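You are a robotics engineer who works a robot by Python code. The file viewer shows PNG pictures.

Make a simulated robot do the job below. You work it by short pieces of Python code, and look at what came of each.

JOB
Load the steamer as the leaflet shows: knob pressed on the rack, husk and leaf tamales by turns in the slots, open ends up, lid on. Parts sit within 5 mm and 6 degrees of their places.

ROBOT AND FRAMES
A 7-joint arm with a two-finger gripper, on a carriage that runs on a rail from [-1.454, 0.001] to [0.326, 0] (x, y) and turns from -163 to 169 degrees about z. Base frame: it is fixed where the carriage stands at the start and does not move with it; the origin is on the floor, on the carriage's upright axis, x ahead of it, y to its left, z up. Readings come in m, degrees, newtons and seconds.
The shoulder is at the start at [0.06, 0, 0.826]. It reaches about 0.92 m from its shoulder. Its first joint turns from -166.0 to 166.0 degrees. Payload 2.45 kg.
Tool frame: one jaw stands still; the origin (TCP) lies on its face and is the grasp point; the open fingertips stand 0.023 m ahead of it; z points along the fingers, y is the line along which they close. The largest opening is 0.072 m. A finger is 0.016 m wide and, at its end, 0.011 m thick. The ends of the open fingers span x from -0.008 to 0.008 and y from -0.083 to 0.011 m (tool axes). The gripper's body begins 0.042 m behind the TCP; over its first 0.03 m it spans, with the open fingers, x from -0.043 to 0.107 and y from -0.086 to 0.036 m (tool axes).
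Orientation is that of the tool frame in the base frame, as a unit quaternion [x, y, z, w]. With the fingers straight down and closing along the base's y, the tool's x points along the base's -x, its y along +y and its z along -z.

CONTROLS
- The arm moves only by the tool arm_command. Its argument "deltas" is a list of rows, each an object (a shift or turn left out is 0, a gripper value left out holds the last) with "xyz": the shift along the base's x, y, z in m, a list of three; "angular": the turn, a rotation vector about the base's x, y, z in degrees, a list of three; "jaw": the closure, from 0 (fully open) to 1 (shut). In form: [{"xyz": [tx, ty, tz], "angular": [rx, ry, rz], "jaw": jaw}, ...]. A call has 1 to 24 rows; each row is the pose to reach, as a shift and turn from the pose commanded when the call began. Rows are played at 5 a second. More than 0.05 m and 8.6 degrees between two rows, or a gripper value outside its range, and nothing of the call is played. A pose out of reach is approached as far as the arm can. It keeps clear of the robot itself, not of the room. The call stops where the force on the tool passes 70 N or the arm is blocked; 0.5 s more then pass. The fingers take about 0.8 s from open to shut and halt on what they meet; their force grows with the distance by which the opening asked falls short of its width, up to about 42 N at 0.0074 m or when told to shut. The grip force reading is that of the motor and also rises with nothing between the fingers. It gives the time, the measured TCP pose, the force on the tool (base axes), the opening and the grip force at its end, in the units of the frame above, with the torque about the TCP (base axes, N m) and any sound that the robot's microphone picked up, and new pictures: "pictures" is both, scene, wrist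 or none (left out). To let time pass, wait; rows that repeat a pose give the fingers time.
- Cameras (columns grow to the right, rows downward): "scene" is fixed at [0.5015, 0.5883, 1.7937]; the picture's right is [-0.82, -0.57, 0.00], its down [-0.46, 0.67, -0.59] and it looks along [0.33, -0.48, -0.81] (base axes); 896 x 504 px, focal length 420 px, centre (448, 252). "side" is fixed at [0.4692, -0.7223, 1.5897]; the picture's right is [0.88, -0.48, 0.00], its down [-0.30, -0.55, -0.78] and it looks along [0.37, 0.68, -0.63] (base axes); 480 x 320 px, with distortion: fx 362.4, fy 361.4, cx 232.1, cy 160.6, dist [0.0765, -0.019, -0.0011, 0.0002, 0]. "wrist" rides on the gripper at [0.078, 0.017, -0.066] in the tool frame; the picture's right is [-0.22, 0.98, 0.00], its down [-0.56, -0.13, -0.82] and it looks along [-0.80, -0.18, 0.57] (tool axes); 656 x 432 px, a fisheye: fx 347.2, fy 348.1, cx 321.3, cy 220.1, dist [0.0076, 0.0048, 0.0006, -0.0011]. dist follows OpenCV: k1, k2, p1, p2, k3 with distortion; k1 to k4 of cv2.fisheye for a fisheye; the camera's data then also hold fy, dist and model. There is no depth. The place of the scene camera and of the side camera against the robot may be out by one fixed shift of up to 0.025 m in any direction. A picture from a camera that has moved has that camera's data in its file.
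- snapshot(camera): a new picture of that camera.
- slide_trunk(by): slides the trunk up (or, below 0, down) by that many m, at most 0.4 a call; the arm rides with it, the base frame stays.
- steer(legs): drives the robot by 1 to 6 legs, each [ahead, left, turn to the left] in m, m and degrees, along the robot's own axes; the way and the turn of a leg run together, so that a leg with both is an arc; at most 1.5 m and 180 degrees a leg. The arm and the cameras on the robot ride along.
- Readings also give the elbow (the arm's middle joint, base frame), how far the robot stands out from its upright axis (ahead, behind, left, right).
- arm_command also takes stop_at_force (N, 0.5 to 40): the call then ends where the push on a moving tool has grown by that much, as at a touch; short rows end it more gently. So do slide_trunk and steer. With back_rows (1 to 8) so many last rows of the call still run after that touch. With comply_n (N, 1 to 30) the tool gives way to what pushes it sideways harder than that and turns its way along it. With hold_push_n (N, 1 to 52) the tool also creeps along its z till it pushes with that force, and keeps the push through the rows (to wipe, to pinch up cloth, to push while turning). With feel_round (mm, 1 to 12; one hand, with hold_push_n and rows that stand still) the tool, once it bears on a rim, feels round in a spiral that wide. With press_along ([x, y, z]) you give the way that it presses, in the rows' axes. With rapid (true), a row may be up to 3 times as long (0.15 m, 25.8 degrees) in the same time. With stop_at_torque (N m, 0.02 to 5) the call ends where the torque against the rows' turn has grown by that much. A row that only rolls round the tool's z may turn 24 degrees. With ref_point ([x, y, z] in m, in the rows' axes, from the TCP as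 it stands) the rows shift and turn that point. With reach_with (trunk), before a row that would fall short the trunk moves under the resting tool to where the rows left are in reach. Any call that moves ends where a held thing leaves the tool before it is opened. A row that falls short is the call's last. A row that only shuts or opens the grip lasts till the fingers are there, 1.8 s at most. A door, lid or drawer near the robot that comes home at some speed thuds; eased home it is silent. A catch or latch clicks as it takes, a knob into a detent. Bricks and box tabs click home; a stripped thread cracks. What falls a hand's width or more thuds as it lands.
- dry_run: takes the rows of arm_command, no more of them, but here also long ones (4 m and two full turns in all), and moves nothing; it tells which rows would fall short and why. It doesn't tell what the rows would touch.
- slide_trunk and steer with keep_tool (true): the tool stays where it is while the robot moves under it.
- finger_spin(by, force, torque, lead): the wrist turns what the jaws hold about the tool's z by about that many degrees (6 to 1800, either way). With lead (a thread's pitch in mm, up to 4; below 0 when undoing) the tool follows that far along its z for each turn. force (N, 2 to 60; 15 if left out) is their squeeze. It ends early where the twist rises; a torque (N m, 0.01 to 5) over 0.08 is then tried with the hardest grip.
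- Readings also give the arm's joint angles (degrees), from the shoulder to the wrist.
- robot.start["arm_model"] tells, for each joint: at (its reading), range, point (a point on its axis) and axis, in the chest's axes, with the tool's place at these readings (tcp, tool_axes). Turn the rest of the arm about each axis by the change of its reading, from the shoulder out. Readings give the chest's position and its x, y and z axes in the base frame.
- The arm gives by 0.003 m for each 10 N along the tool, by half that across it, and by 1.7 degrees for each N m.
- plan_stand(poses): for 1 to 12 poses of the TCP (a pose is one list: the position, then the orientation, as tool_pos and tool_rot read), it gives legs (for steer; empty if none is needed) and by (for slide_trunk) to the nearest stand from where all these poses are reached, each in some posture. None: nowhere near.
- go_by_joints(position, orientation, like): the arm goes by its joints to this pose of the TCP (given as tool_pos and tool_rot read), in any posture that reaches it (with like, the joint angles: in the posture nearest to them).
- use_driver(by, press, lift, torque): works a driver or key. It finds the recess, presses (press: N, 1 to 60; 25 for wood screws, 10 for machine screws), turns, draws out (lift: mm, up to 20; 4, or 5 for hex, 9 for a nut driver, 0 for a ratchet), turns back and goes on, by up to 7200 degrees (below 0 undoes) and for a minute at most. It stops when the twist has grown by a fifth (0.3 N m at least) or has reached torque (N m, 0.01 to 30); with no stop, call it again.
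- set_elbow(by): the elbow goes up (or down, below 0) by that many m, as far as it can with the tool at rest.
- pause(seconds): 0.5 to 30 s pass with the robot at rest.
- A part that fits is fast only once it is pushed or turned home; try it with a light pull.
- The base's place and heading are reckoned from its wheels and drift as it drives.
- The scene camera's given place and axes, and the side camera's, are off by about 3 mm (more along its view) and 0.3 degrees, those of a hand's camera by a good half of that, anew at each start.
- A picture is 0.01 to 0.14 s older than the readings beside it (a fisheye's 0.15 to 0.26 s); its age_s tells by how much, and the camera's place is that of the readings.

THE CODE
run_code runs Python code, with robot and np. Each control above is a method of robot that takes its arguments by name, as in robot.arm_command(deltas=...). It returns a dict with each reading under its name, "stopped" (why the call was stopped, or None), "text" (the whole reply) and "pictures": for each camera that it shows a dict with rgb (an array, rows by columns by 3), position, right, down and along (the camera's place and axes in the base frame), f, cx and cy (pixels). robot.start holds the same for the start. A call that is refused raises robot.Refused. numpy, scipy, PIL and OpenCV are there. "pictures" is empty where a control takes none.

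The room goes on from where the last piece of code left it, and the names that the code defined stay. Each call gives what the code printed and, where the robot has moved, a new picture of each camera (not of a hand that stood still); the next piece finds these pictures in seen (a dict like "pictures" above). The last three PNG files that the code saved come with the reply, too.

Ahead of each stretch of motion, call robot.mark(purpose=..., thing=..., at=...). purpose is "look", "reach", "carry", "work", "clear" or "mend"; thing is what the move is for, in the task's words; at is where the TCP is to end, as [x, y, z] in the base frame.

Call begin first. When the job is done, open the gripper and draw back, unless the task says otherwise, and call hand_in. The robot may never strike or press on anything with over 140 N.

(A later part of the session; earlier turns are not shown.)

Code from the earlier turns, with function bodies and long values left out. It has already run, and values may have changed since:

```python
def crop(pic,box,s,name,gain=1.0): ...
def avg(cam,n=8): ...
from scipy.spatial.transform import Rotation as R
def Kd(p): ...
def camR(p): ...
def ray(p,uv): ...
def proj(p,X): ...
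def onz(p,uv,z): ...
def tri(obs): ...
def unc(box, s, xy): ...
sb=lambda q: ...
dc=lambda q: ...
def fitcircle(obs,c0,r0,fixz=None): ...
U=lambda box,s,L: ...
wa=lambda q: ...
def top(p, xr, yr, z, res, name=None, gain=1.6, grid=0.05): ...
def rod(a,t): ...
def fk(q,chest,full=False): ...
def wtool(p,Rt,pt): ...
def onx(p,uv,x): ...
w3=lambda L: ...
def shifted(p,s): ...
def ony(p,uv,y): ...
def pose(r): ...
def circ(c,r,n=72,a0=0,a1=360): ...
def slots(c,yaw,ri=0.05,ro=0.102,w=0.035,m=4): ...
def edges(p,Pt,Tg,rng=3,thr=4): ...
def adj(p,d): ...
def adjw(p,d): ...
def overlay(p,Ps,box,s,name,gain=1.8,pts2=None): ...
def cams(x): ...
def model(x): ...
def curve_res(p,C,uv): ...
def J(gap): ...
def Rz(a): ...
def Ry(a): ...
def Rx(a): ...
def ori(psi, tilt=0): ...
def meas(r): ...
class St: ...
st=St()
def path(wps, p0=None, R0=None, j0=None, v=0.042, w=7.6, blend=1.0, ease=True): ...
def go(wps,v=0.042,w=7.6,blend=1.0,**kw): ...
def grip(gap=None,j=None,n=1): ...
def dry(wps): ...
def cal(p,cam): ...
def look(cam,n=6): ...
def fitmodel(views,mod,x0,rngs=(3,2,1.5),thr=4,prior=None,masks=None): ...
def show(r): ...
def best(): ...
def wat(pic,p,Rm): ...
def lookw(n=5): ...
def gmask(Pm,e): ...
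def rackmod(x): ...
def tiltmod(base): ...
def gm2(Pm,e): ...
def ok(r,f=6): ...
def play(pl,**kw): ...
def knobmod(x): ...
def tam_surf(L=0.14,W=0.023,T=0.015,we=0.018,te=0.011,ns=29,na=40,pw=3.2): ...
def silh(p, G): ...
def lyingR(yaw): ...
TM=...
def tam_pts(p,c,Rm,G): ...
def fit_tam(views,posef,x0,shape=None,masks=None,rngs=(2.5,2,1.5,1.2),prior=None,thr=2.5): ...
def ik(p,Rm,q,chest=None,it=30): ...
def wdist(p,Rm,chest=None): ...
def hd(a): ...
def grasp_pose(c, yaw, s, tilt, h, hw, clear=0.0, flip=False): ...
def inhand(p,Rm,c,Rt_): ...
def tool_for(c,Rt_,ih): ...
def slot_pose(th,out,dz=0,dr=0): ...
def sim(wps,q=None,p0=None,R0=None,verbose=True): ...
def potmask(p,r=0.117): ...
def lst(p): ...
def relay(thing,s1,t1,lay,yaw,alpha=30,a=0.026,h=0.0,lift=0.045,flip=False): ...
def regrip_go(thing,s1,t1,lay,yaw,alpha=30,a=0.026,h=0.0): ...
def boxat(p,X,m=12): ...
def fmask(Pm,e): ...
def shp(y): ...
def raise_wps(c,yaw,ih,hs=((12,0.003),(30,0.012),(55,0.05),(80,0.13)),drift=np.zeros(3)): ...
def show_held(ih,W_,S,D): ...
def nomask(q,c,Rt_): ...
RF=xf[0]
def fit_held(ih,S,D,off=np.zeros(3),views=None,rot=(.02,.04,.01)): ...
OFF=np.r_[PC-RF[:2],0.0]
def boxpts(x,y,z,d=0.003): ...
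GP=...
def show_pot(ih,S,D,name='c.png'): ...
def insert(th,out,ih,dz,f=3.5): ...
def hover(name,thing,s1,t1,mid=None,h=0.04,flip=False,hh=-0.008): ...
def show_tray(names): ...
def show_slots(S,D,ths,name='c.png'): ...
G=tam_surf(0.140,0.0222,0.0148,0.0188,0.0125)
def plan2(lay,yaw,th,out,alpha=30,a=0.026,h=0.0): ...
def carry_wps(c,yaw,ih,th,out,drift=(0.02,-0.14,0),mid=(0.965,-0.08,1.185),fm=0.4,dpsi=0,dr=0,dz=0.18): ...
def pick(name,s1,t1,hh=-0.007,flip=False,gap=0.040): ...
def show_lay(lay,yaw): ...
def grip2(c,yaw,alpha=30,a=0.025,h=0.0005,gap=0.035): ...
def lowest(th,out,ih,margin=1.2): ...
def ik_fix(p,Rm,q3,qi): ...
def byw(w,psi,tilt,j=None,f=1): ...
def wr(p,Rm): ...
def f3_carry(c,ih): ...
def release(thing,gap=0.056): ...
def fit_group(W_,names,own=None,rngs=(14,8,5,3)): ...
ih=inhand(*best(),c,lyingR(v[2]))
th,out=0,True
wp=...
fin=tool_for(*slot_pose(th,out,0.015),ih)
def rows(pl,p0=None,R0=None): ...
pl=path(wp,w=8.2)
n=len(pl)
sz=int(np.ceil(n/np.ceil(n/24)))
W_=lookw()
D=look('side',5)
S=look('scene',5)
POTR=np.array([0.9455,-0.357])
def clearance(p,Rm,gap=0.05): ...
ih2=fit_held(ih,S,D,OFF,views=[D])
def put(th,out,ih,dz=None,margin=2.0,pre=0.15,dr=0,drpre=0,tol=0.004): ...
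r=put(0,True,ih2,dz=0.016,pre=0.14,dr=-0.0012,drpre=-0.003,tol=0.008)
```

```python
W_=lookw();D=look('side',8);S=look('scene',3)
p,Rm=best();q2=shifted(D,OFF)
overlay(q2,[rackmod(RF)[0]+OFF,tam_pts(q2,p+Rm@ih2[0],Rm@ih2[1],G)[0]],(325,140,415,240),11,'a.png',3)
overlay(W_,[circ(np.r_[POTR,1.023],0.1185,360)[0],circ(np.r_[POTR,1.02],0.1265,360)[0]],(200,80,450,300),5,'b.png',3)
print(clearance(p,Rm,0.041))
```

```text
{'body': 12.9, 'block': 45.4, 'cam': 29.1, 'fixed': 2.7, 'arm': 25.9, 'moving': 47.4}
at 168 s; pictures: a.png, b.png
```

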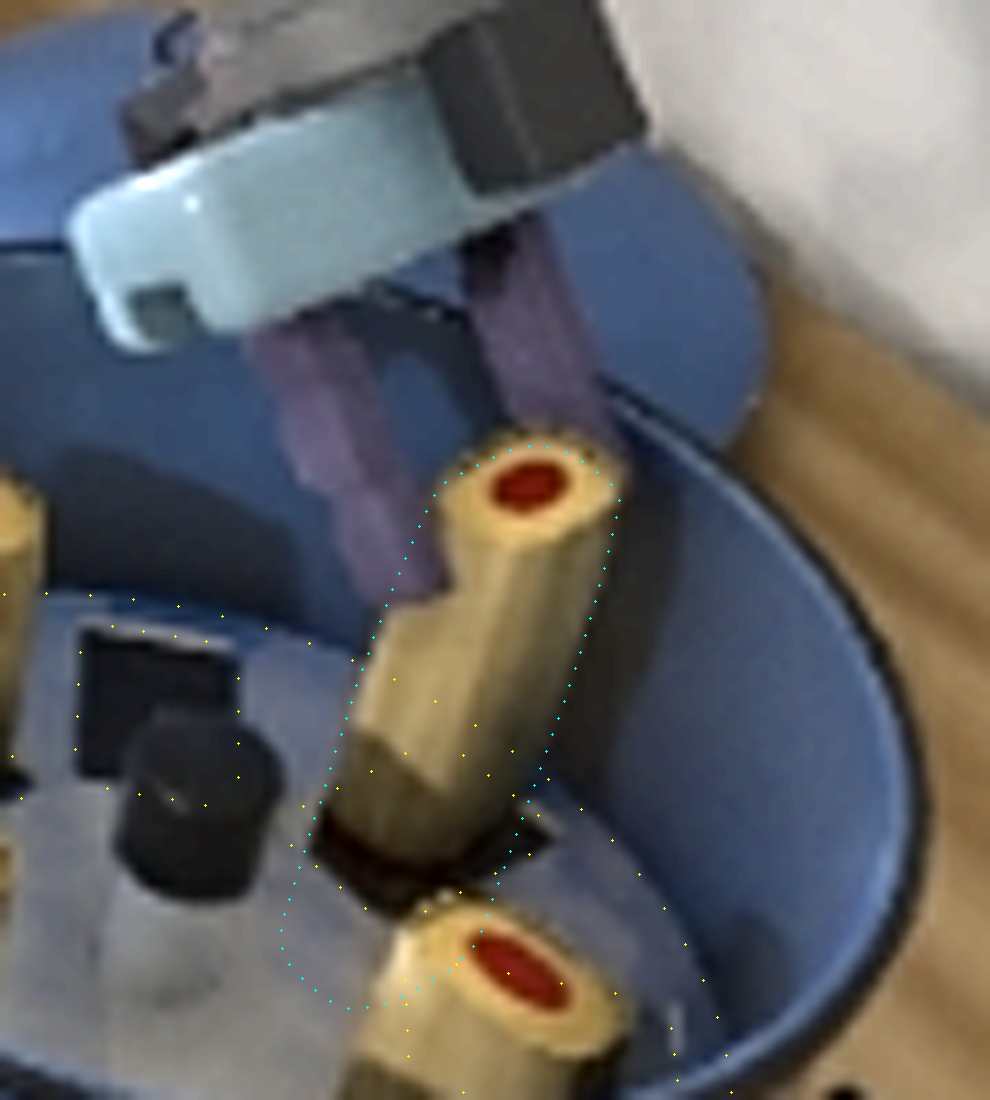

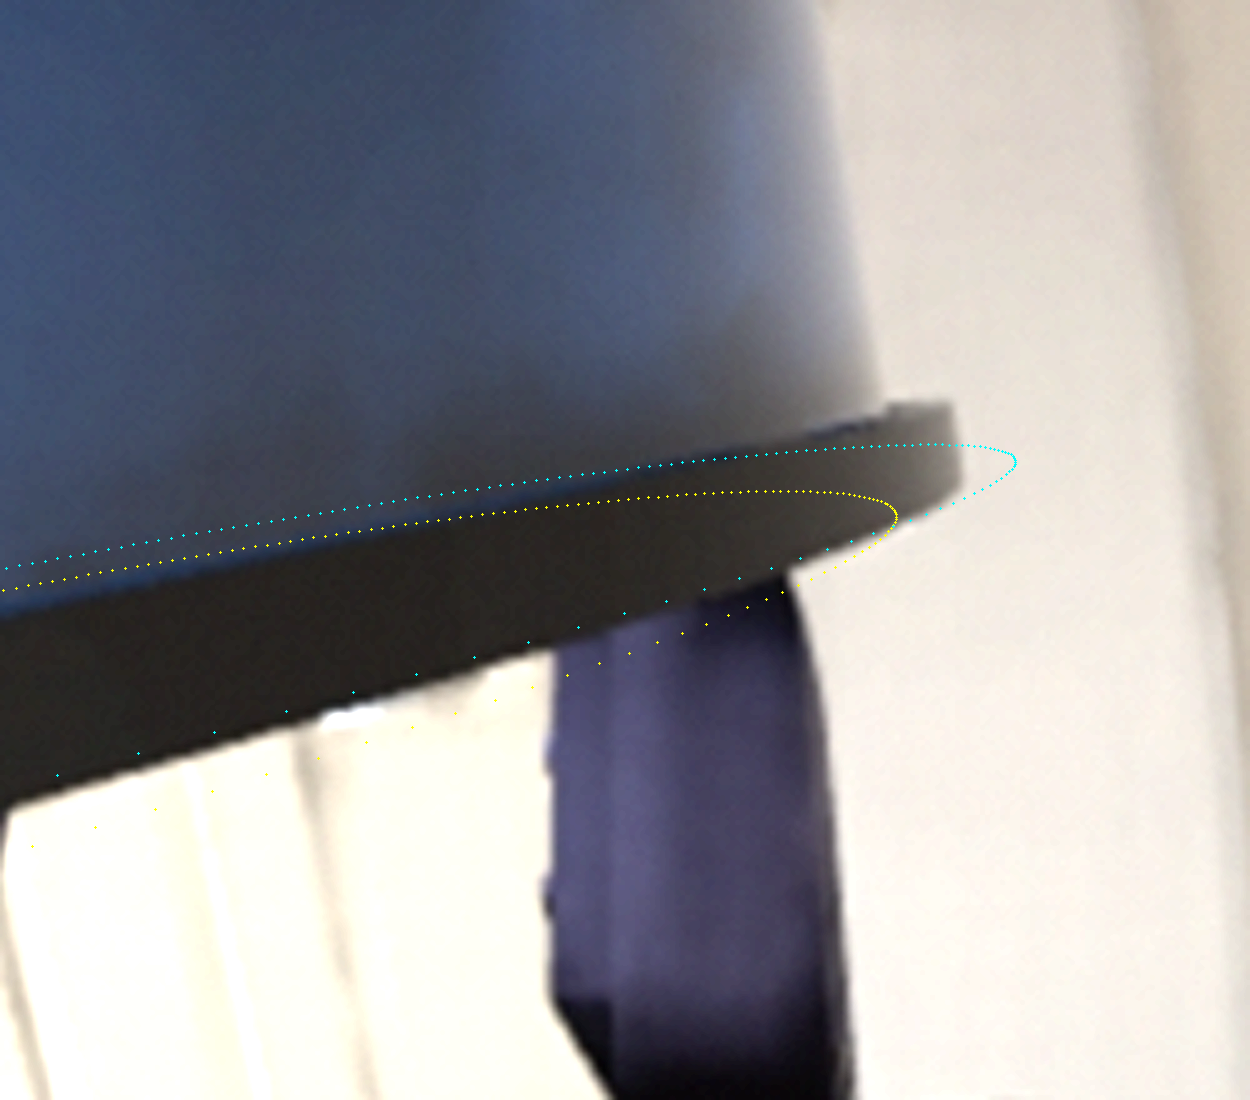

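```python
s1,t1=-0.015,-15
wp,g=hover('F1',"leaf tamale",s1,t1,mid=[(np.array([1.02,-0.10,1.10]),ori(30,-35),None)],hh=-0.007)
wp[0]=(np.r_[st.p[:2]+[-0.001,0],1.11],st.R,None,0.7)
robot.mark(purpose="clear",thing="husk tamale",at=lst(wp[0][0]))
r=play([(st.p,st.R,J(0.039)),(st.p,st.R,J(0.043)),(st.p,st.R,J(0.043)),(st.p,st.R,J(0.054))])
robot.mark(purpose="reach",thing="leaf tamale",at=lst(g[0]));go(wp)
W_=lookw();xg=fit_group(W_,['F1','F4'],None,rngs=(8,5,3));D=look('side',5);S=look('scene',5);show_slots(S,D,[0,90,180,270])
```

```text
[ 1.046 -0.339  1.1  ] q [  0  69 -65  44   0  73  40] step 5 err 0.0000 wd 0.707
[ 1.02 -0.1   1.1 ] q [-30  52 -59  81   9  50  27] step 11 err 0.0000 wd 0.608
[1.018 0.354 0.974] q [-45  66 -39  53  15  67  -3] step 8 err 0.0000 wd 0.689
[1.018 0.354 0.894] q [-45  72 -37  54  20  58  -1] step 4 err 0.0000 wd 0.686
every row is in reach
t 169.7 stop None pos [ 1.0459 -0.3392  1.0218] err mm [-0.3 -0.6  0.5] rot err [-0.28  0.04 -0.14] F [-1.1, 0.3, 0.6] [-0.78, 0.03, -0.43] T [0.01, 0.01, -0.01] gap 0.0543 0.1 q [-2.3, 74.4, -64.2, 49.8, 4.5, 63.2, 45.3] chest 1.086
t 175.8 stop None pos [1.0169 0.3544 0.8949] err mm [-0.6  0.1  0.6] rot err [ 0.12 -0.06  0.06] F [-0.9, -0.1, 0.9]  T [0.0, -0.02, -0.02] gap 0.0543 0.1 q [-40.8, 69.5, -24.5, 53.8, 5.5, 54.9, 7.4] chest 1.0864
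group [-4.2  1.2 -0.   0.   0. ] 0.0 0.47132611778284494
at 176 s; pictures: scene, wrist, side, a.png, c.png
```

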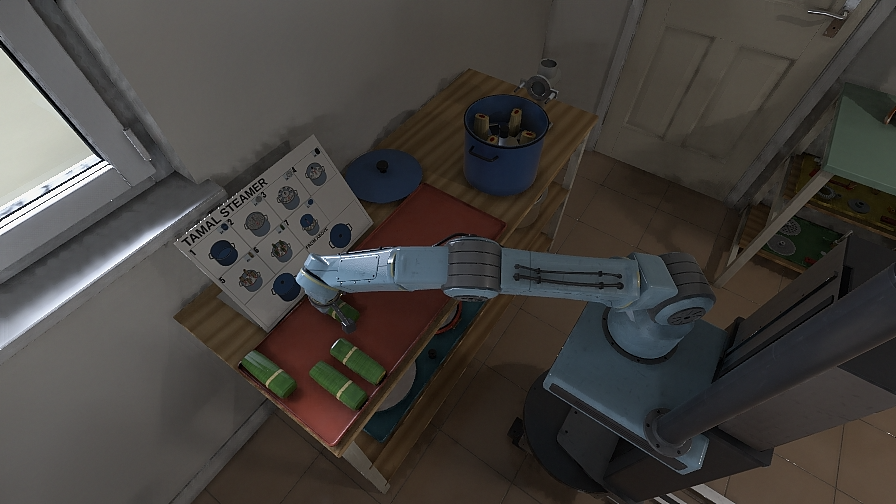

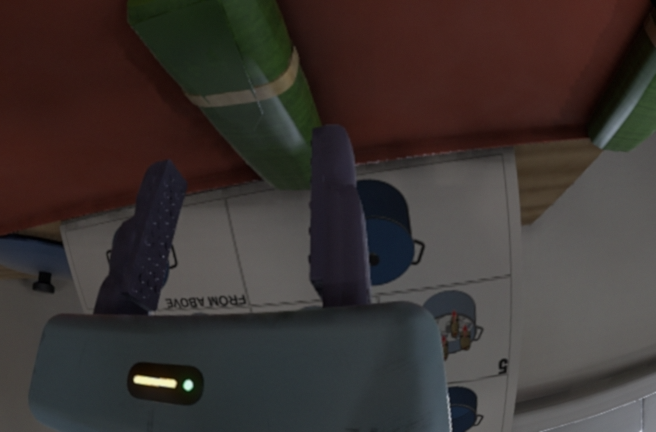

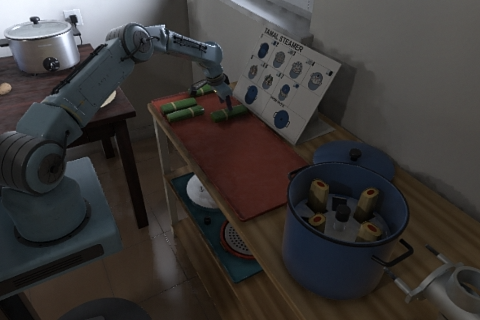

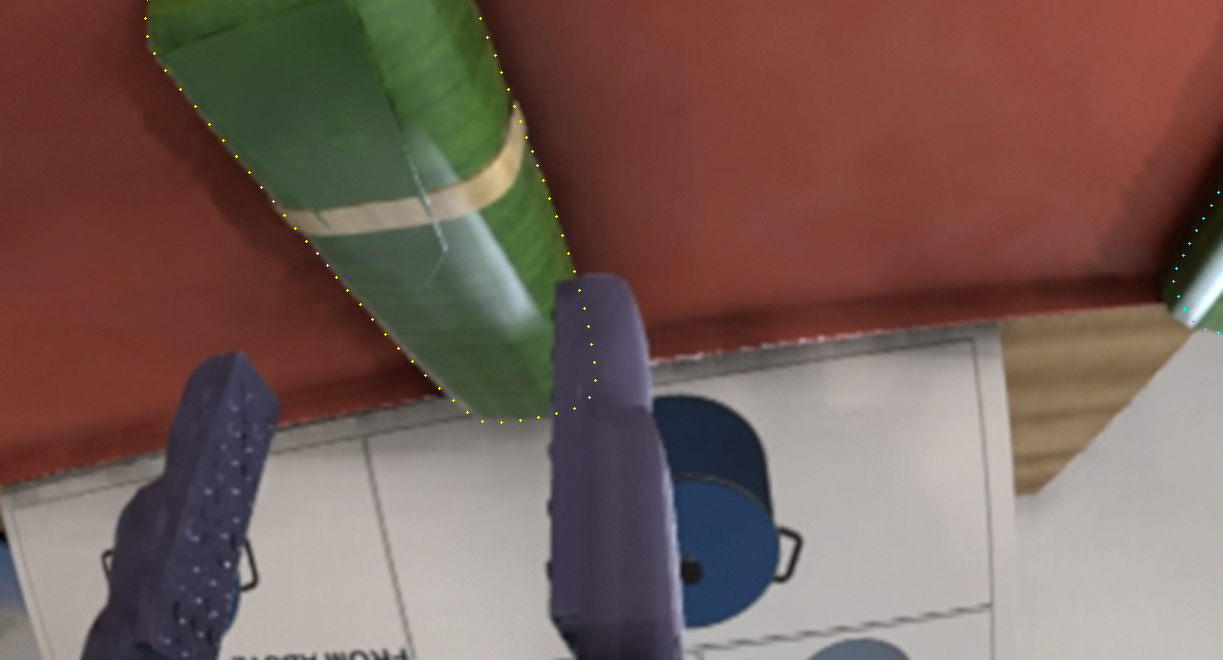

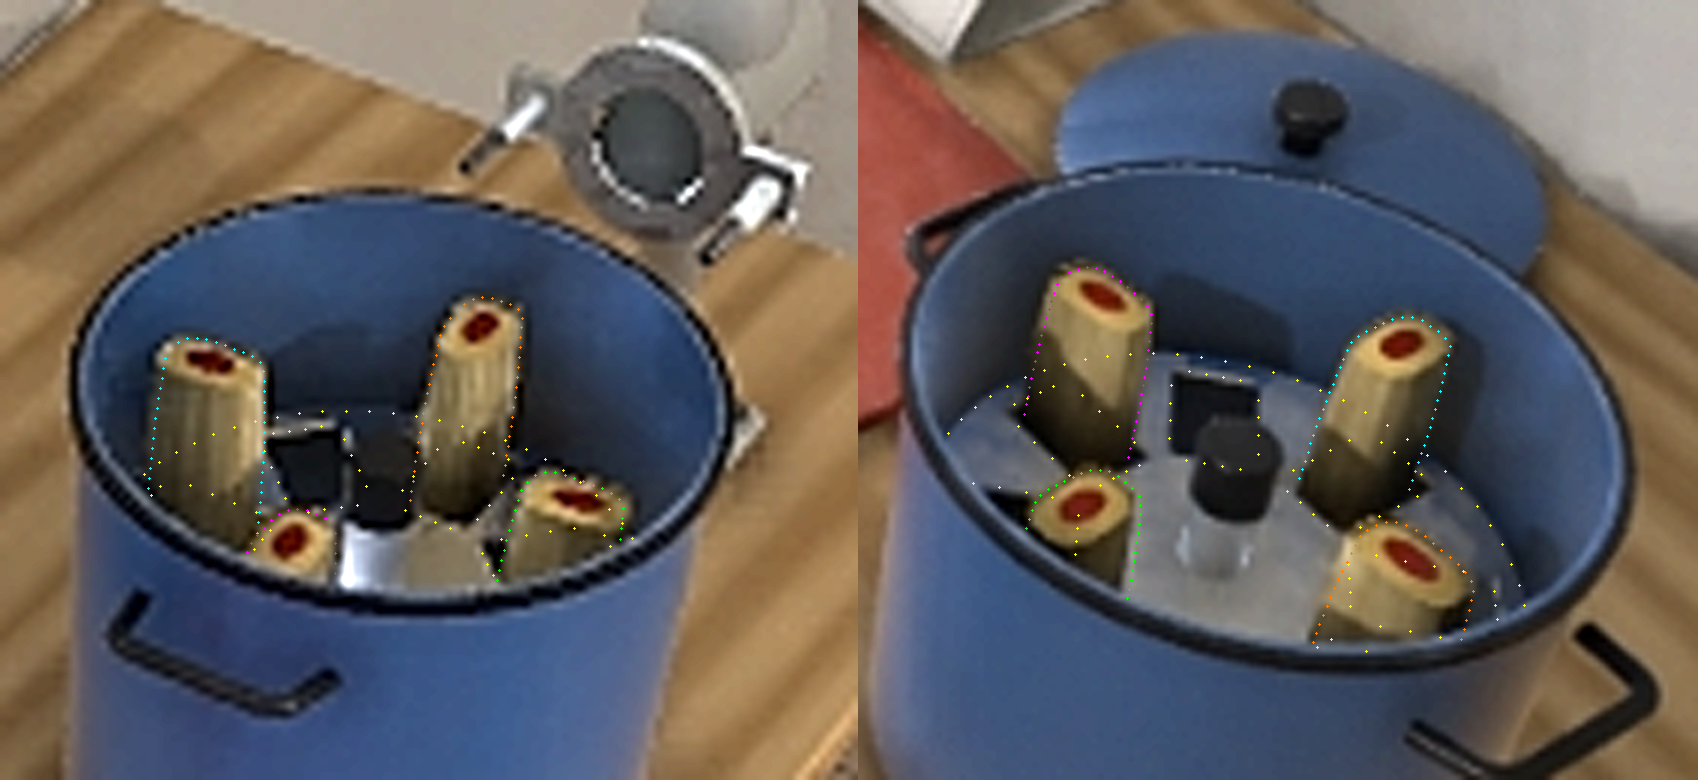

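```python
HN=np.vstack([np.array(a)*(1-f)+np.array(b)*f for a,b in[((-0.04,0.12),(-0.034,0.149)),((-0.034,0.149),(0.034,0.149)),((0.034,0.149),(0.04,0.12))] for f in np.linspace(0,1,20)])
HN=np.c_[np.vstack([HN,-HN]),np.zeros(2*len(HN))]@Rz(1.7).T+np.r_[POTR,0.993]
from scipy.spatial import cKDTree
HK=cKDTree(HN)
def clearance(p,Rm,gap=0.05):
    o={};g=dict(GP);g['moving']=boxpts((-.008,.008),(-gap-.012,-gap),(-.042,.023))
    for k,X in g.items():
        X=X@Rm.T+p;r_=np.hypot(X[:,0]-POTR[0],X[:,1]-POTR[1])
        o[k]=round(float(min((np.hypot(r_-0.1205,np.maximum(X[:,2]-1.02,0))-0.004).min(),HK.query(X)[0].min()-0.004))*1000,1)
    return o
TM['F1'][0]+=-0.003;TM['F1'][1]+=0.0012
pick('F1',s1,t1)
lay=(0.93,0.15);yaw=-70
relay("leaf tamale",s1,t1,lay,yaw,lift=0.03)
regrip_go("leaf tamale",s1,t1,lay,yaw,alpha=25,a=0.025,h=0.0012)
c=show_lay(lay,yaw)
```

```text
t 177.2 stop None pos [1.0139 0.3504 0.8539] err mm [-0.7 -1.2 -0.3] rot err [0.11 0.01 0.04] F [0.6, -0.7, 0.1]  T [0.03, -0.01, 0.03] gap 0.0511 0.0 q [-40.4, 72.4, -23.4, 54.8, 7.1, 50.3, 8.6] chest 1.0864
t 178.0 stop None pos [1.0138 0.3504 0.8541] err mm [-0.5 -0.8 -0. ] rot err [ 0.03 -0.04  0.1 ] F [-0.2, -0.2, -0.1] [-0.07, -0.26, 0.42] T [0.01, 0.0, -0.01] gap 0.0457 28.8 q [-40.5, 72.4, -23.5, 54.8, 7.0, 50.3, 8.6] chest 1.0864
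t 181.5 stop None pos [0.9475 0.1791 0.8557] err mm [0.9 0.7 0.9] rot err [0.01 0.13 0.15] F [-0.1, 0.2, -1.6]  T [0.04, -0.02, 0.03] gap 0.0457 27.9 q [-46.6, 67.3, -43.3, 84.2, 23.1, 51.1, 53.8] chest 1.0862
t 182.0 stop None pos [0.9477 0.1785 0.8557] err mm [ 0.9 -0.   0.5] rot err [0.01 0.13 0.1 ] F [-0.5, 0.8, -0.1] [0.04, 0.24, -1.14] T [-0.02, -0.01, 0.01] gap 0.0583 0.0 q [-46.5, 67.3, -43.3, 84.2, 23.1, 51.1, 53.8] chest 1.0862
t 184.8 stop None pos [0.9766 0.0959 0.8507] err mm [ 0.3 -0.9  0.8] rot err [0.06 0.16 0.01] F [1.1, -0.1, -0.9]  T [0.0, -0.01, -0.01] gap 0.0557 0.1 q [5.6, 77.4, 1.2, 59.7, 21.1, 105.1, 5.5] chest 1.0862
lay fit along/across mm -0.3178340345186491 1.5826057895818442 0.27733182430864645 (0.4, [44, 63])
at 185 s; pictures: scene, wrist, side, a.png
```

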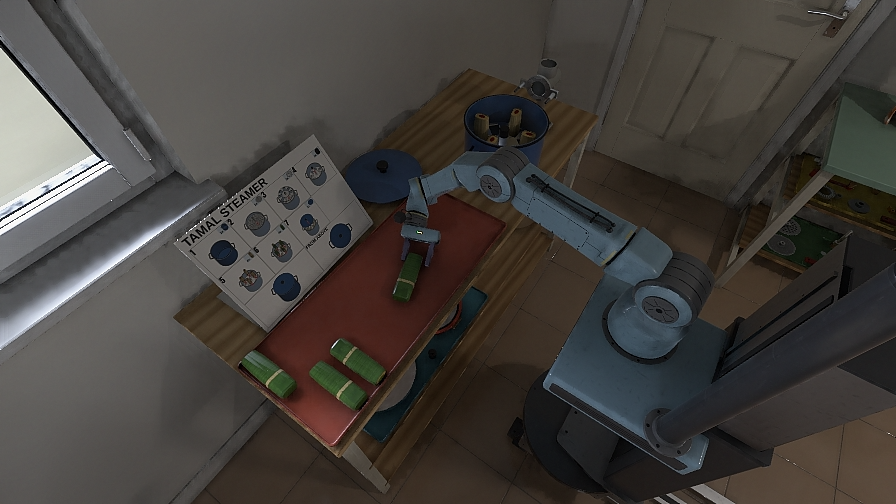

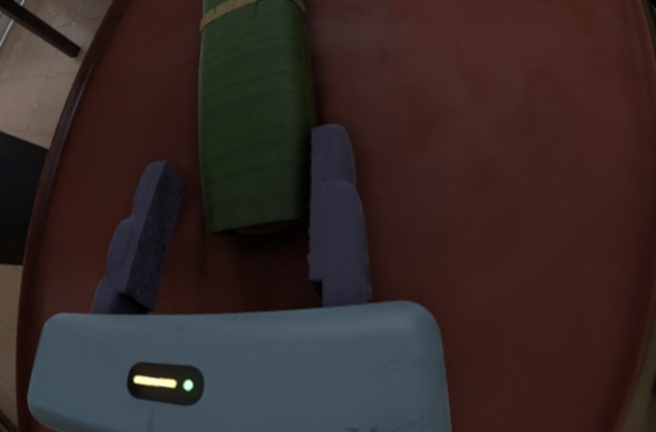

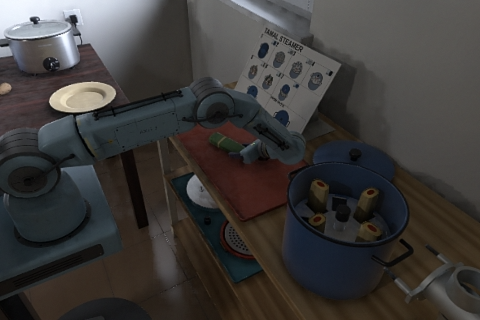

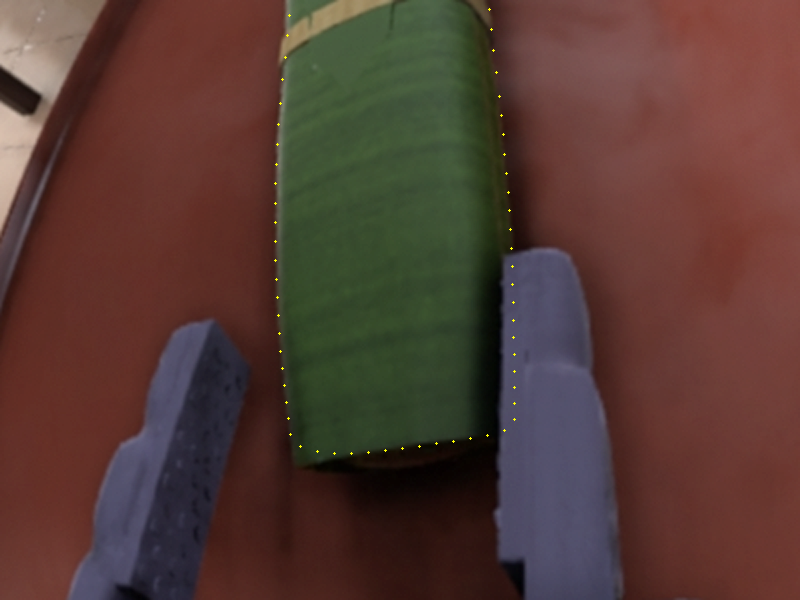

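```python
c=c+0.0015*hd(yaw)
ih,c=grip2(c,yaw,alpha=25,a=0.0255,h=0.0008)
th,out=45,True
wp=carry_wps(c,yaw,ih,th,out,mid=(0.985,-0.08,1.19),fm=0.4)
fin=tool_for(*slot_pose(th,out,0.005),ih);r=dry(wp+[fin]);assert 'every row' in r['text']
robot.mark(purpose="carry",thing="leaf tamale",at=lst(fin[0]));go(wp)
W_=lookw();D=look('side',6);S=look('scene',6)
ih2=fit_held(ih,S,D,OFF);ih2=fit_held(ih2,S,D,OFF);show_held(ih2,W_,shifted(S,OFF),shifted(D,OFF));lowest(th,out,ih2,2)
```

```text
t 185.9 stop None pos [0.9765 0.0967 0.8489] err mm [ 0.1  0.6 -0.6] rot err [-0.21 -0.03  0.04] F [-0.2, 0.0, 0.8]  T [0.01, 0.01, 0.0] gap 0.0415 41.3 q [5.5, 77.4, 1.1, 59.7, 21.2, 104.8, 5.5] chest 1.0862
every row is in reach
t 192.2 stop None pos [ 1.0116 -0.279   1.1739] err mm [ 0.9  1.7 -0.1] rot err [ 0.12  0.17 -0.09] F [0.4, 0.3, -1.0]  T [0.04, -0.01, 0.02] gap 0.0415 41.3 q [6.4, 43.1, -31.5, 62.2, -0.8, 64.8, -7.2] chest 1.0863
fit [ 2.5 -1.6 -2.2] own axes [-2.9 -0.6 -2.2] [-0.1 -0.5] 0.39 [47, 46] bottom [ 1.0043 -0.304   1.0367] pred [ 1.0023 -0.3032  1.0389]
fit [ 0.  -0.3 -0.1] own axes [-0.2  0.2 -0.1] [-0.2 -0.1] 0.32 [45, 46] bottom [ 1.0043 -0.3039  1.0366] pred [ 1.0043 -0.304   1.0367]
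dz 0.001 {'body': 2.2, 'block': 24.9, 'cam': 11.0, 'fixed': 1.0, 'arm': 20.9, 'moving': 50.8}
at 192 s; pictures: scene, wrist, side, a.png, b.png
```

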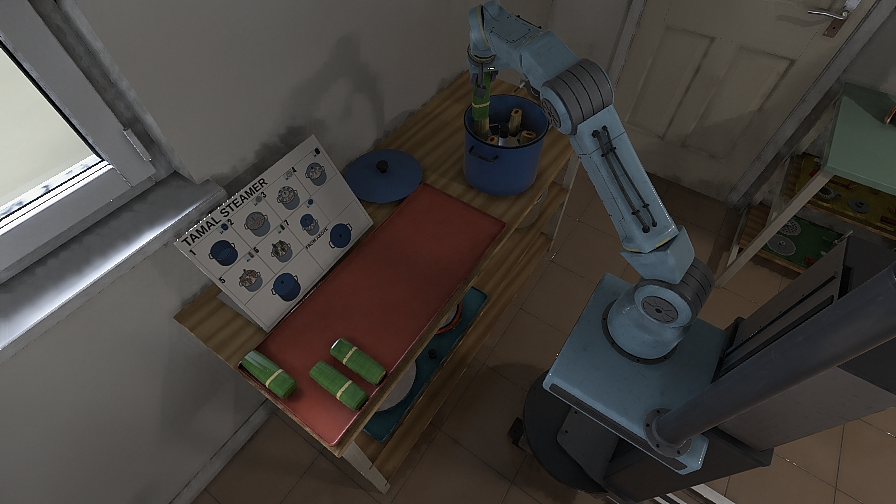

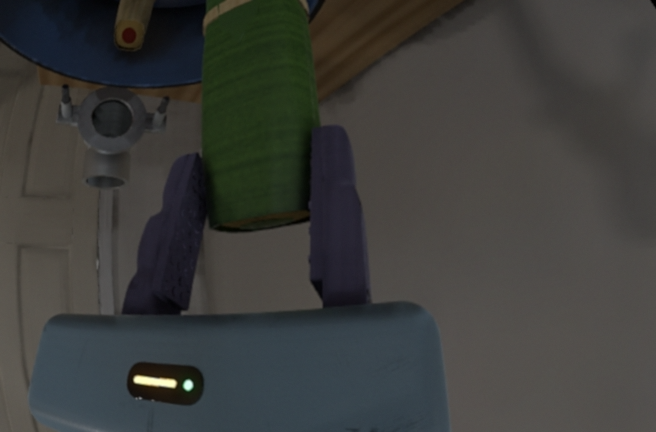

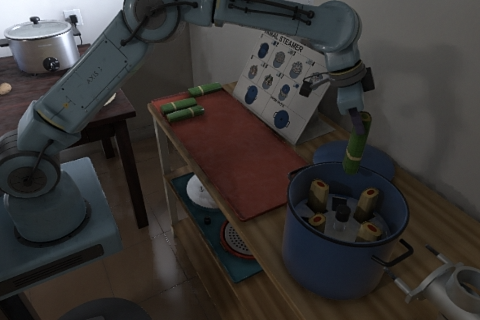

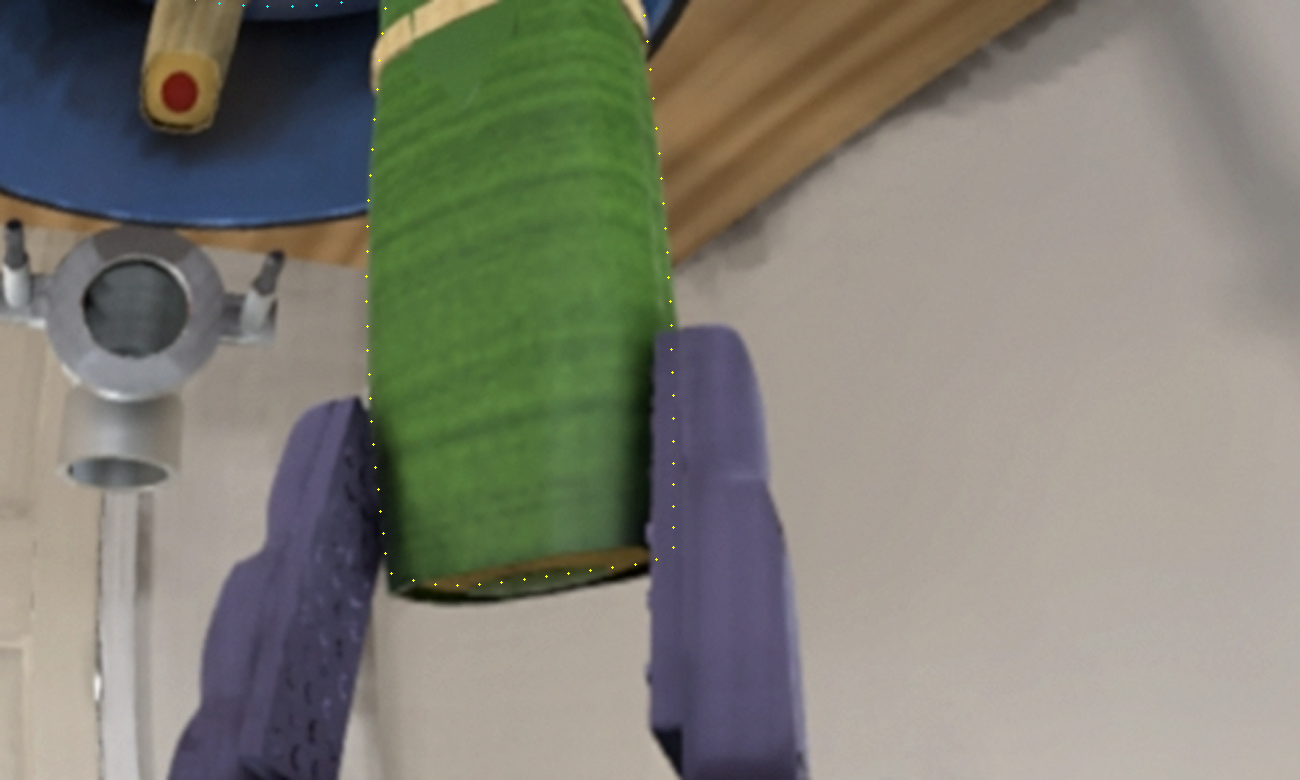

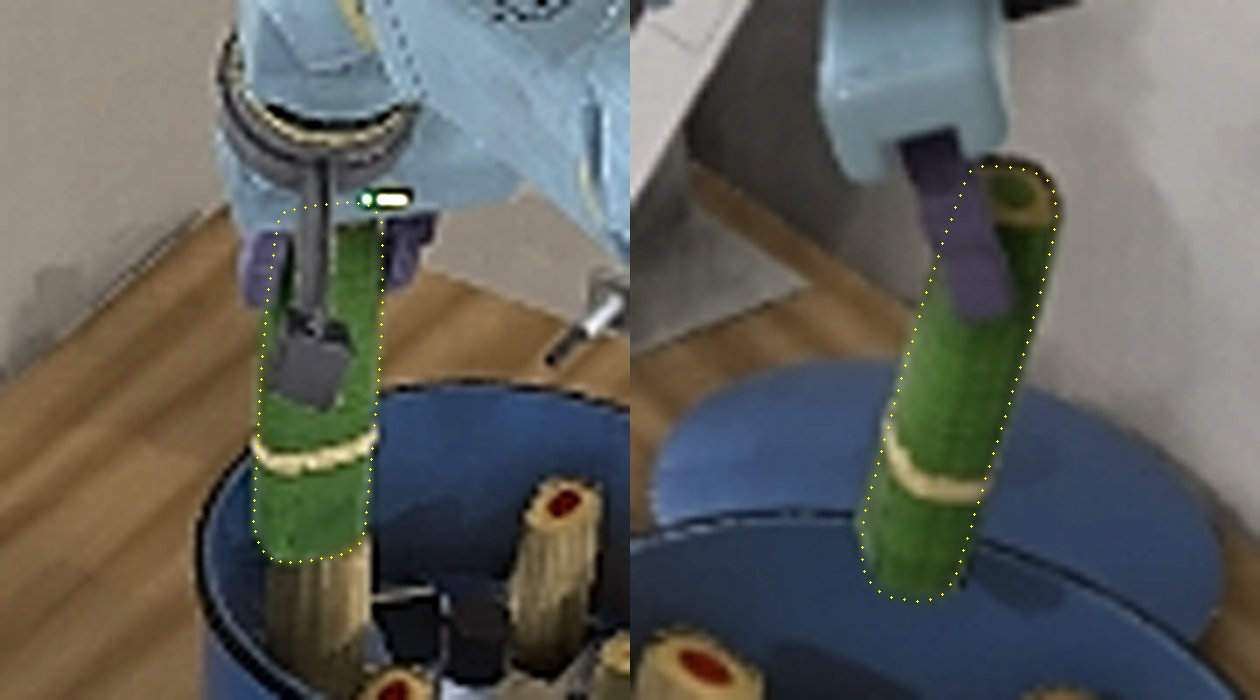

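```python
r=put(th,out,ih2,dz=0.004,dr=-0.0007,tol=0.006)
s1,t1=0.0,-10
wp,g=hover('N3',"leaf tamale",s1,t1,mid=[(np.array([0.985,-0.08,1.10]),ori(60,-20),None)],hh=-0.007)
release("leaf tamale",0.054)
robot.mark(purpose="reach",thing="leaf tamale",at=lst(g[0]));go(wp)
W_=lookw();xg=fit_group(W_,['N3','N2'],'N3',rngs=(8,5,3));D=look('side',5);S=look('scene',5);show_slots(S,D,[0,90,180,270,45])
```

```text
{'body': 5.1, 'block': 28.0, 'cam': 13.9, 'fixed': 2.1, 'arm': 22.5, 'moving': 52.1}
every row is in reach
t 193.9 stop None pos [ 1.0086 -0.2792  1.0697] err mm [ 0.8 -0.3 -0.4] rot err [-0.03 -0.29 -0.05] F [-0.3, -0.5, -1.8]  T [0.05, -0.01, 0.02] gap 0.0415 41.2 q [5.9, 46.4, -28.7, 74.9, 6.5, 44.8, -2.5] chest 1.0863
t 197.4 stop None pos [ 1.0074 -0.2802  1.    ] err mm [-0.2 -1.  -0.1] rot err [-0.09 -0.23  0.02] F [-0.4, -0.4, -2.5]  T [0.03, 0.0, 0.01] gap 0.0415 41.4 q [7.0, 50.8, -26.0, 78.7, 10.6, 35.0, -0.8] chest 1.0863
[ 1.008 -0.279  1.1  ] q [  7  45 -28  72   3  50  -3] step 5 err 0.0000 wd 0.637
[ 0.985 -0.08   1.1  ] q [-12  36 -28  88   0  48   1] step 5 err 0.0000 wd 0.581
[0.885 0.498 0.975] q [-55  62 -22  53  -5  70  20] step 9 err 0.0000 wd 0.688
[0.885 0.498 0.895] q [-55  68 -21  55  -1  62  23] step 5 err 0.0000 wd 0.685
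every row is in reach
t 198.7 stop None pos [ 1.0074 -0.2799  0.9998] err mm [-0.1 -0.4 -0.2] rot err [-0.06 -0.25 -0.01] F [0.9, 0.5, 1.2] [-0.1, 0.09, -0.57] T [0.02, -0.02, 0.0] gap 0.0542 0.1 q [7.0, 50.8, -26.0, 78.7, 10.7, 35.0, -0.8] chest 1.0863
t 205.2 stop None pos [0.8837 0.4967 0.8938] err mm [-1.3 -0.9 -0.8] rot err [ 0.02 -0.09 -0.15] F [0.1, 0.1, 0.2]  T [-0.01, -0.01, 0.01] gap 0.0542 0.0 q [-54.4, 68.1, -19.1, 54.8, -3.5, 60.9, 24.8] chest 1.0861
group [-0.2 -0.9 -2.2 -0.8 -0.5] 0.6334599372629912 0.7544171056521487
at 205 s; pictures: scene, wrist, side, a.png, c.png
```

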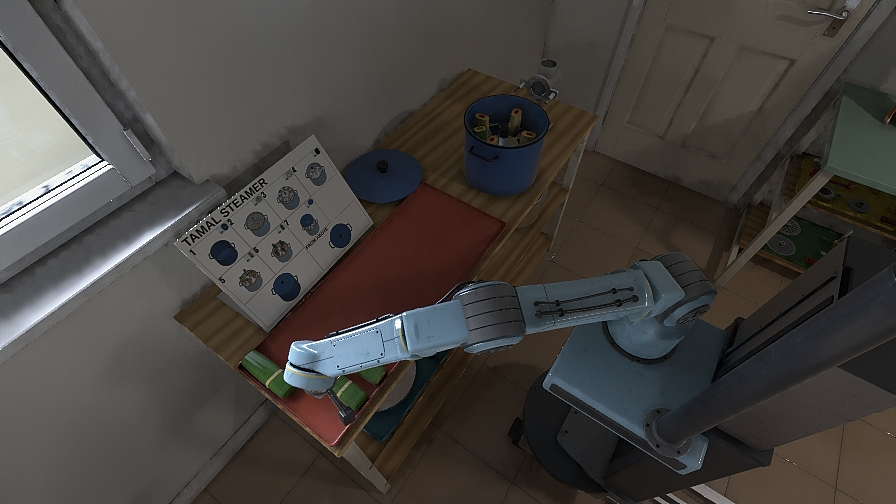

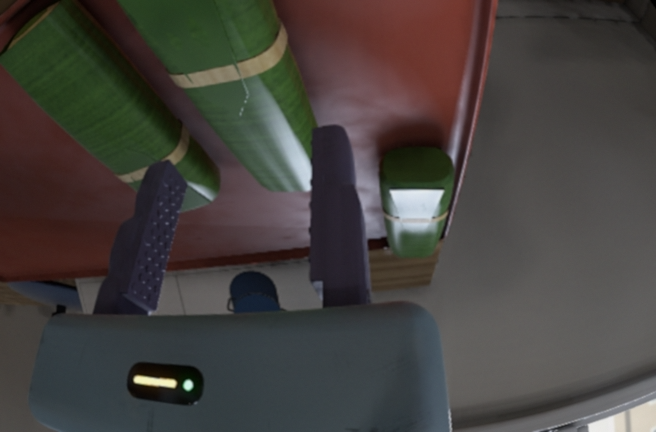

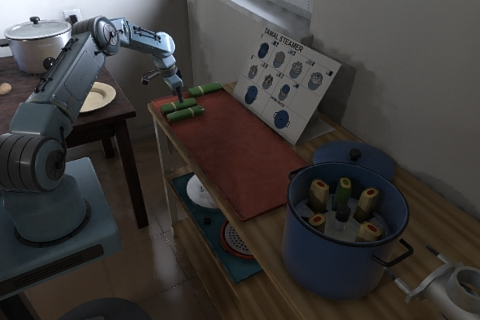

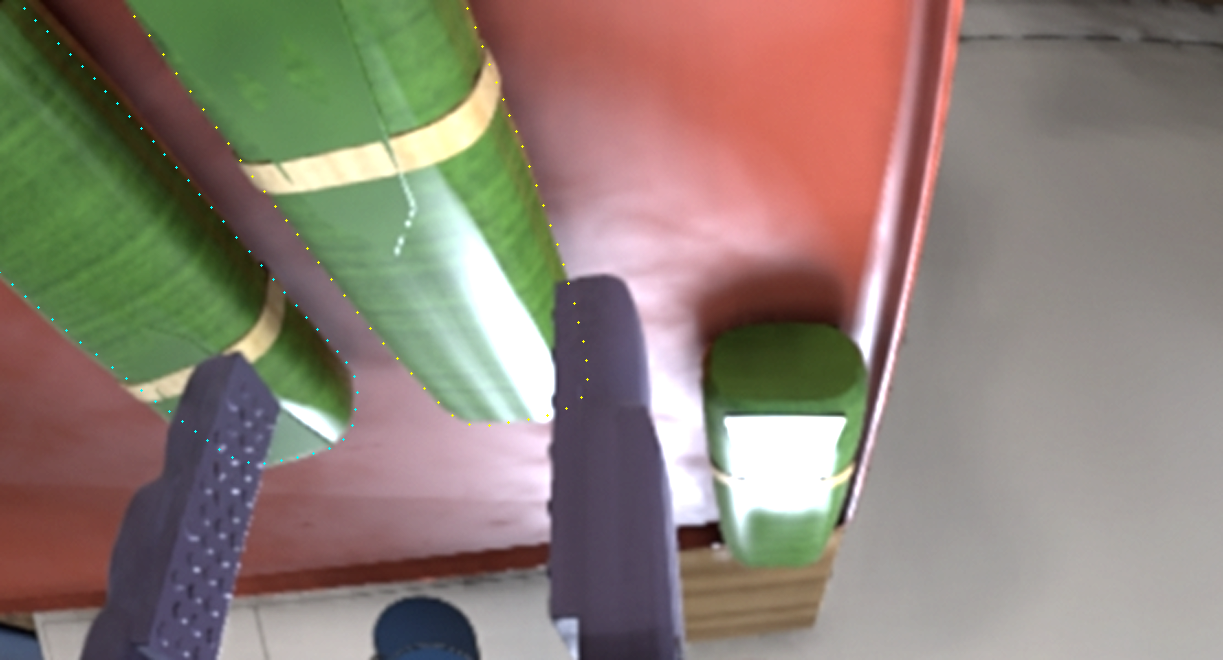

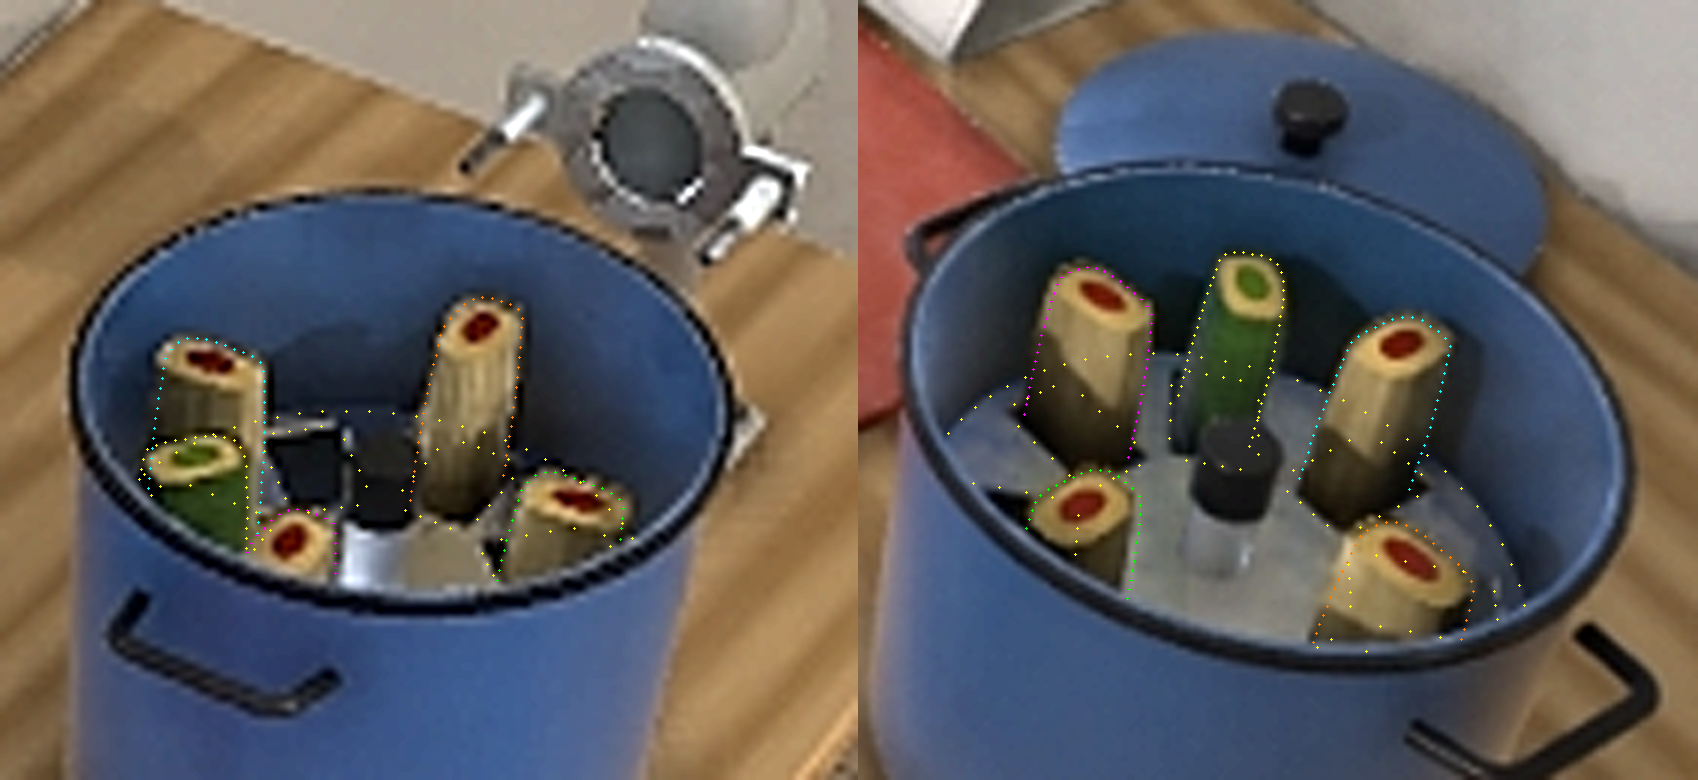

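```python
TM['N3']=[TM['N3'][0]-0.001,TM['N3'][1]-0.001,0.2]
pick('N3',s1,t1)
lay=(0.93,0.15);yaw=-70
relay("leaf tamale",s1,t1,lay,yaw,lift=0.052)
regrip_go("leaf tamale",s1,t1,lay,yaw,alpha=24,a=0.023,h=0.001)
c=show_lay(lay,yaw)
assert np.linalg.norm(c[:2]-lay)<0.005
c=c+0.0015*hd(yaw)
ih,c=grip2(c,yaw,alpha=24,a=0.0235,h=0.0008,gap=0.0355)
th,out=225,False
wp=carry_wps(c,yaw,ih,th,out,mid=(0.95,-0.09,1.19),fm=0.3)
fin=tool_for(*slot_pose(th,out,0.012),ih);sim(wp+[fin]);r=dry(wp+[fin]);assert 'every row' in r['text']
robot.mark(purpose="carry",thing="leaf tamale",at=lst(fin[0]));go(wp)
W_=lookw();D=look('side',6);S=look('scene',6)
ih2=fit_held(ih,S,D,OFF);ih2=fit_held(ih2,S,D,OFF);show_held(ih2,W_,shifted(S,OFF),shifted(D,OFF));lowest(th,out,ih2,2.5)
```

```text
t 206.6 stop None pos [0.8835 0.4925 0.8555] err mm [-0.2 -0.2  0.8] rot err [ 0.11 -0.07 -0.14] F [-0.1, 1.1, -0.7]  T [-0.01, 0.05, -0.04] gap 0.0517 0.1 q [-53.9, 70.8, -18.1, 55.8, -2.0, 56.2, 25.6] chest 1.0861
t 207.7 stop None pos [0.8835 0.4923 0.8555] err mm [-0.1 -0.3  0.6] rot err [ 0.11 -0.07 -0.14] F [0.5, 0.3, -0.6] [0.0, -0.07, 0.18] T [0.0, -0.03, -0.03] gap 0.0451 25.1 q [-53.9, 70.8, -18.1, 55.8, -2.0, 56.2, 25.6] chest 1.0861
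t 211.4 stop None pos [0.9526 0.1626 0.8569] err mm [0.2 0.2 0.8] rot err [0.   0.06 0.07] F [-0.4, 0.2, -1.0]  T [-0.02, -0.07, 0.0] gap 0.0451 24.9 q [-38.6, 63.1, -33.6, 84.7, 18.0, 48.0, 55.1] chest 1.0863
t 211.9 stop None pos [0.9531 0.1628 0.8569] err mm [0.6 0.3 0.5] rot err [ 0.01 -0.02  0.13] F [0.4, 0.1, 1.1] [-0.02, 0.0, -0.9] T [0.02, 0.03, 0.01] gap 0.0581 0.0 q [-38.6, 63.1, -33.6, 84.6, 18.0, 47.9, 55.1] chest 1.0863
t 214.7 stop None pos [0.9767 0.0947 0.8492] err mm [-0.3 -0.1 -0.1] rot err [-0.12 -0.26 -0.15] F [0.6, 0.6, 0.7]  T [0.0, 0.01, -0.01] gap 0.0552 0.0 q [8.8, 78.0, 7.6, 59.3, 17.3, 102.1, 8.7] chest 1.0863
lay fit along/across mm 0.8483105840395847 2.5791513371788195 0.06420119504711863 (0.39, [43, 71])
t 215.6 stop None pos [0.9785 0.094  0.8487] err mm [ 0.1  0.8 -0.4] rot err [-0.12 -0.11 -0.05] F [-0.2, -0.7, 0.0]  T [-0.01, -0.04, 0.0] gap 0.0412 33.1 q [8.8, 78.2, 7.6, 58.8, 17.2, 102.4, 8.9] chest 1.0863
[0.976 0.098 0.88 ] q [ 6 69  5 67 18 91 15] step 6 err 0.0000 wd 0.652
[0.971 0.103 0.927] q [ 0 58  0 76 16 77 26] step 5 err 0.0000 wd 0.625
[0.961 0.101 1.001] q [-12  45  -9  83   2  67  46] step 5 err 0.0000 wd 0.601
[0.951 0.082 1.094] q [-23  36 -18  84 -23  69  63] step 7 err 0.0000 wd 0.596
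[ 0.95 -0.09  1.19] q [-10  28 -20  84 -31  67  43] step 4 err 0.0000 wd 0.598
[ 0.91  -0.368  1.186] q [ 27  33 -13  74 -10  58 -11] step 9 err 0.0000 wd 0.629
[ 0.906 -0.393  1.176] q [ 29  35 -12  73  -9  58 -13] step 3 err 0.0000 wd 0.635
[ 0.906 -0.393  1.008] q [ 30  44 -10  86   1  31  -8] step 7 err 0.0000 wd 0.588
every row is in reach
t 222.3 stop None pos [ 0.9077 -0.392   1.1759] err mm [ 1.4  0.7 -0.2] rot err [ 0.09 -0.13 -0.06] F [0.0, 1.0, -1.0]  T [0.03, 0.01, 0.0] gap 0.0412 32.3 q [23.4, 35.7, -22.0, 72.9, -1.0, 58.1, -18.4] chest 1.0867
fit [ 4.2 -2.3  2. ] own axes [-4.7 -1.2  2. ] [-0.7 -0.9] 0.29 [40, 18] bottom [ 0.903  -0.4157  1.0409] pred [ 0.899  -0.4156  1.0388]
fit [-0.8 -0.1 -4.7] own axes [ 0.4  0.7 -4.7] [1.1 3.8] 0.26 [41, 41] bottom [ 0.9063 -0.4228  1.0363] pred [ 0.903  -0.4157  1.0409]
dz 0.008 {'body': 15.1, 'block': 58.3, 'cam': 2.7, 'fixed': 57.3, 'arm': 12.3, 'moving': 6.8}
at 222 s; pictures: scene, wrist, side, a.png, b.png
```

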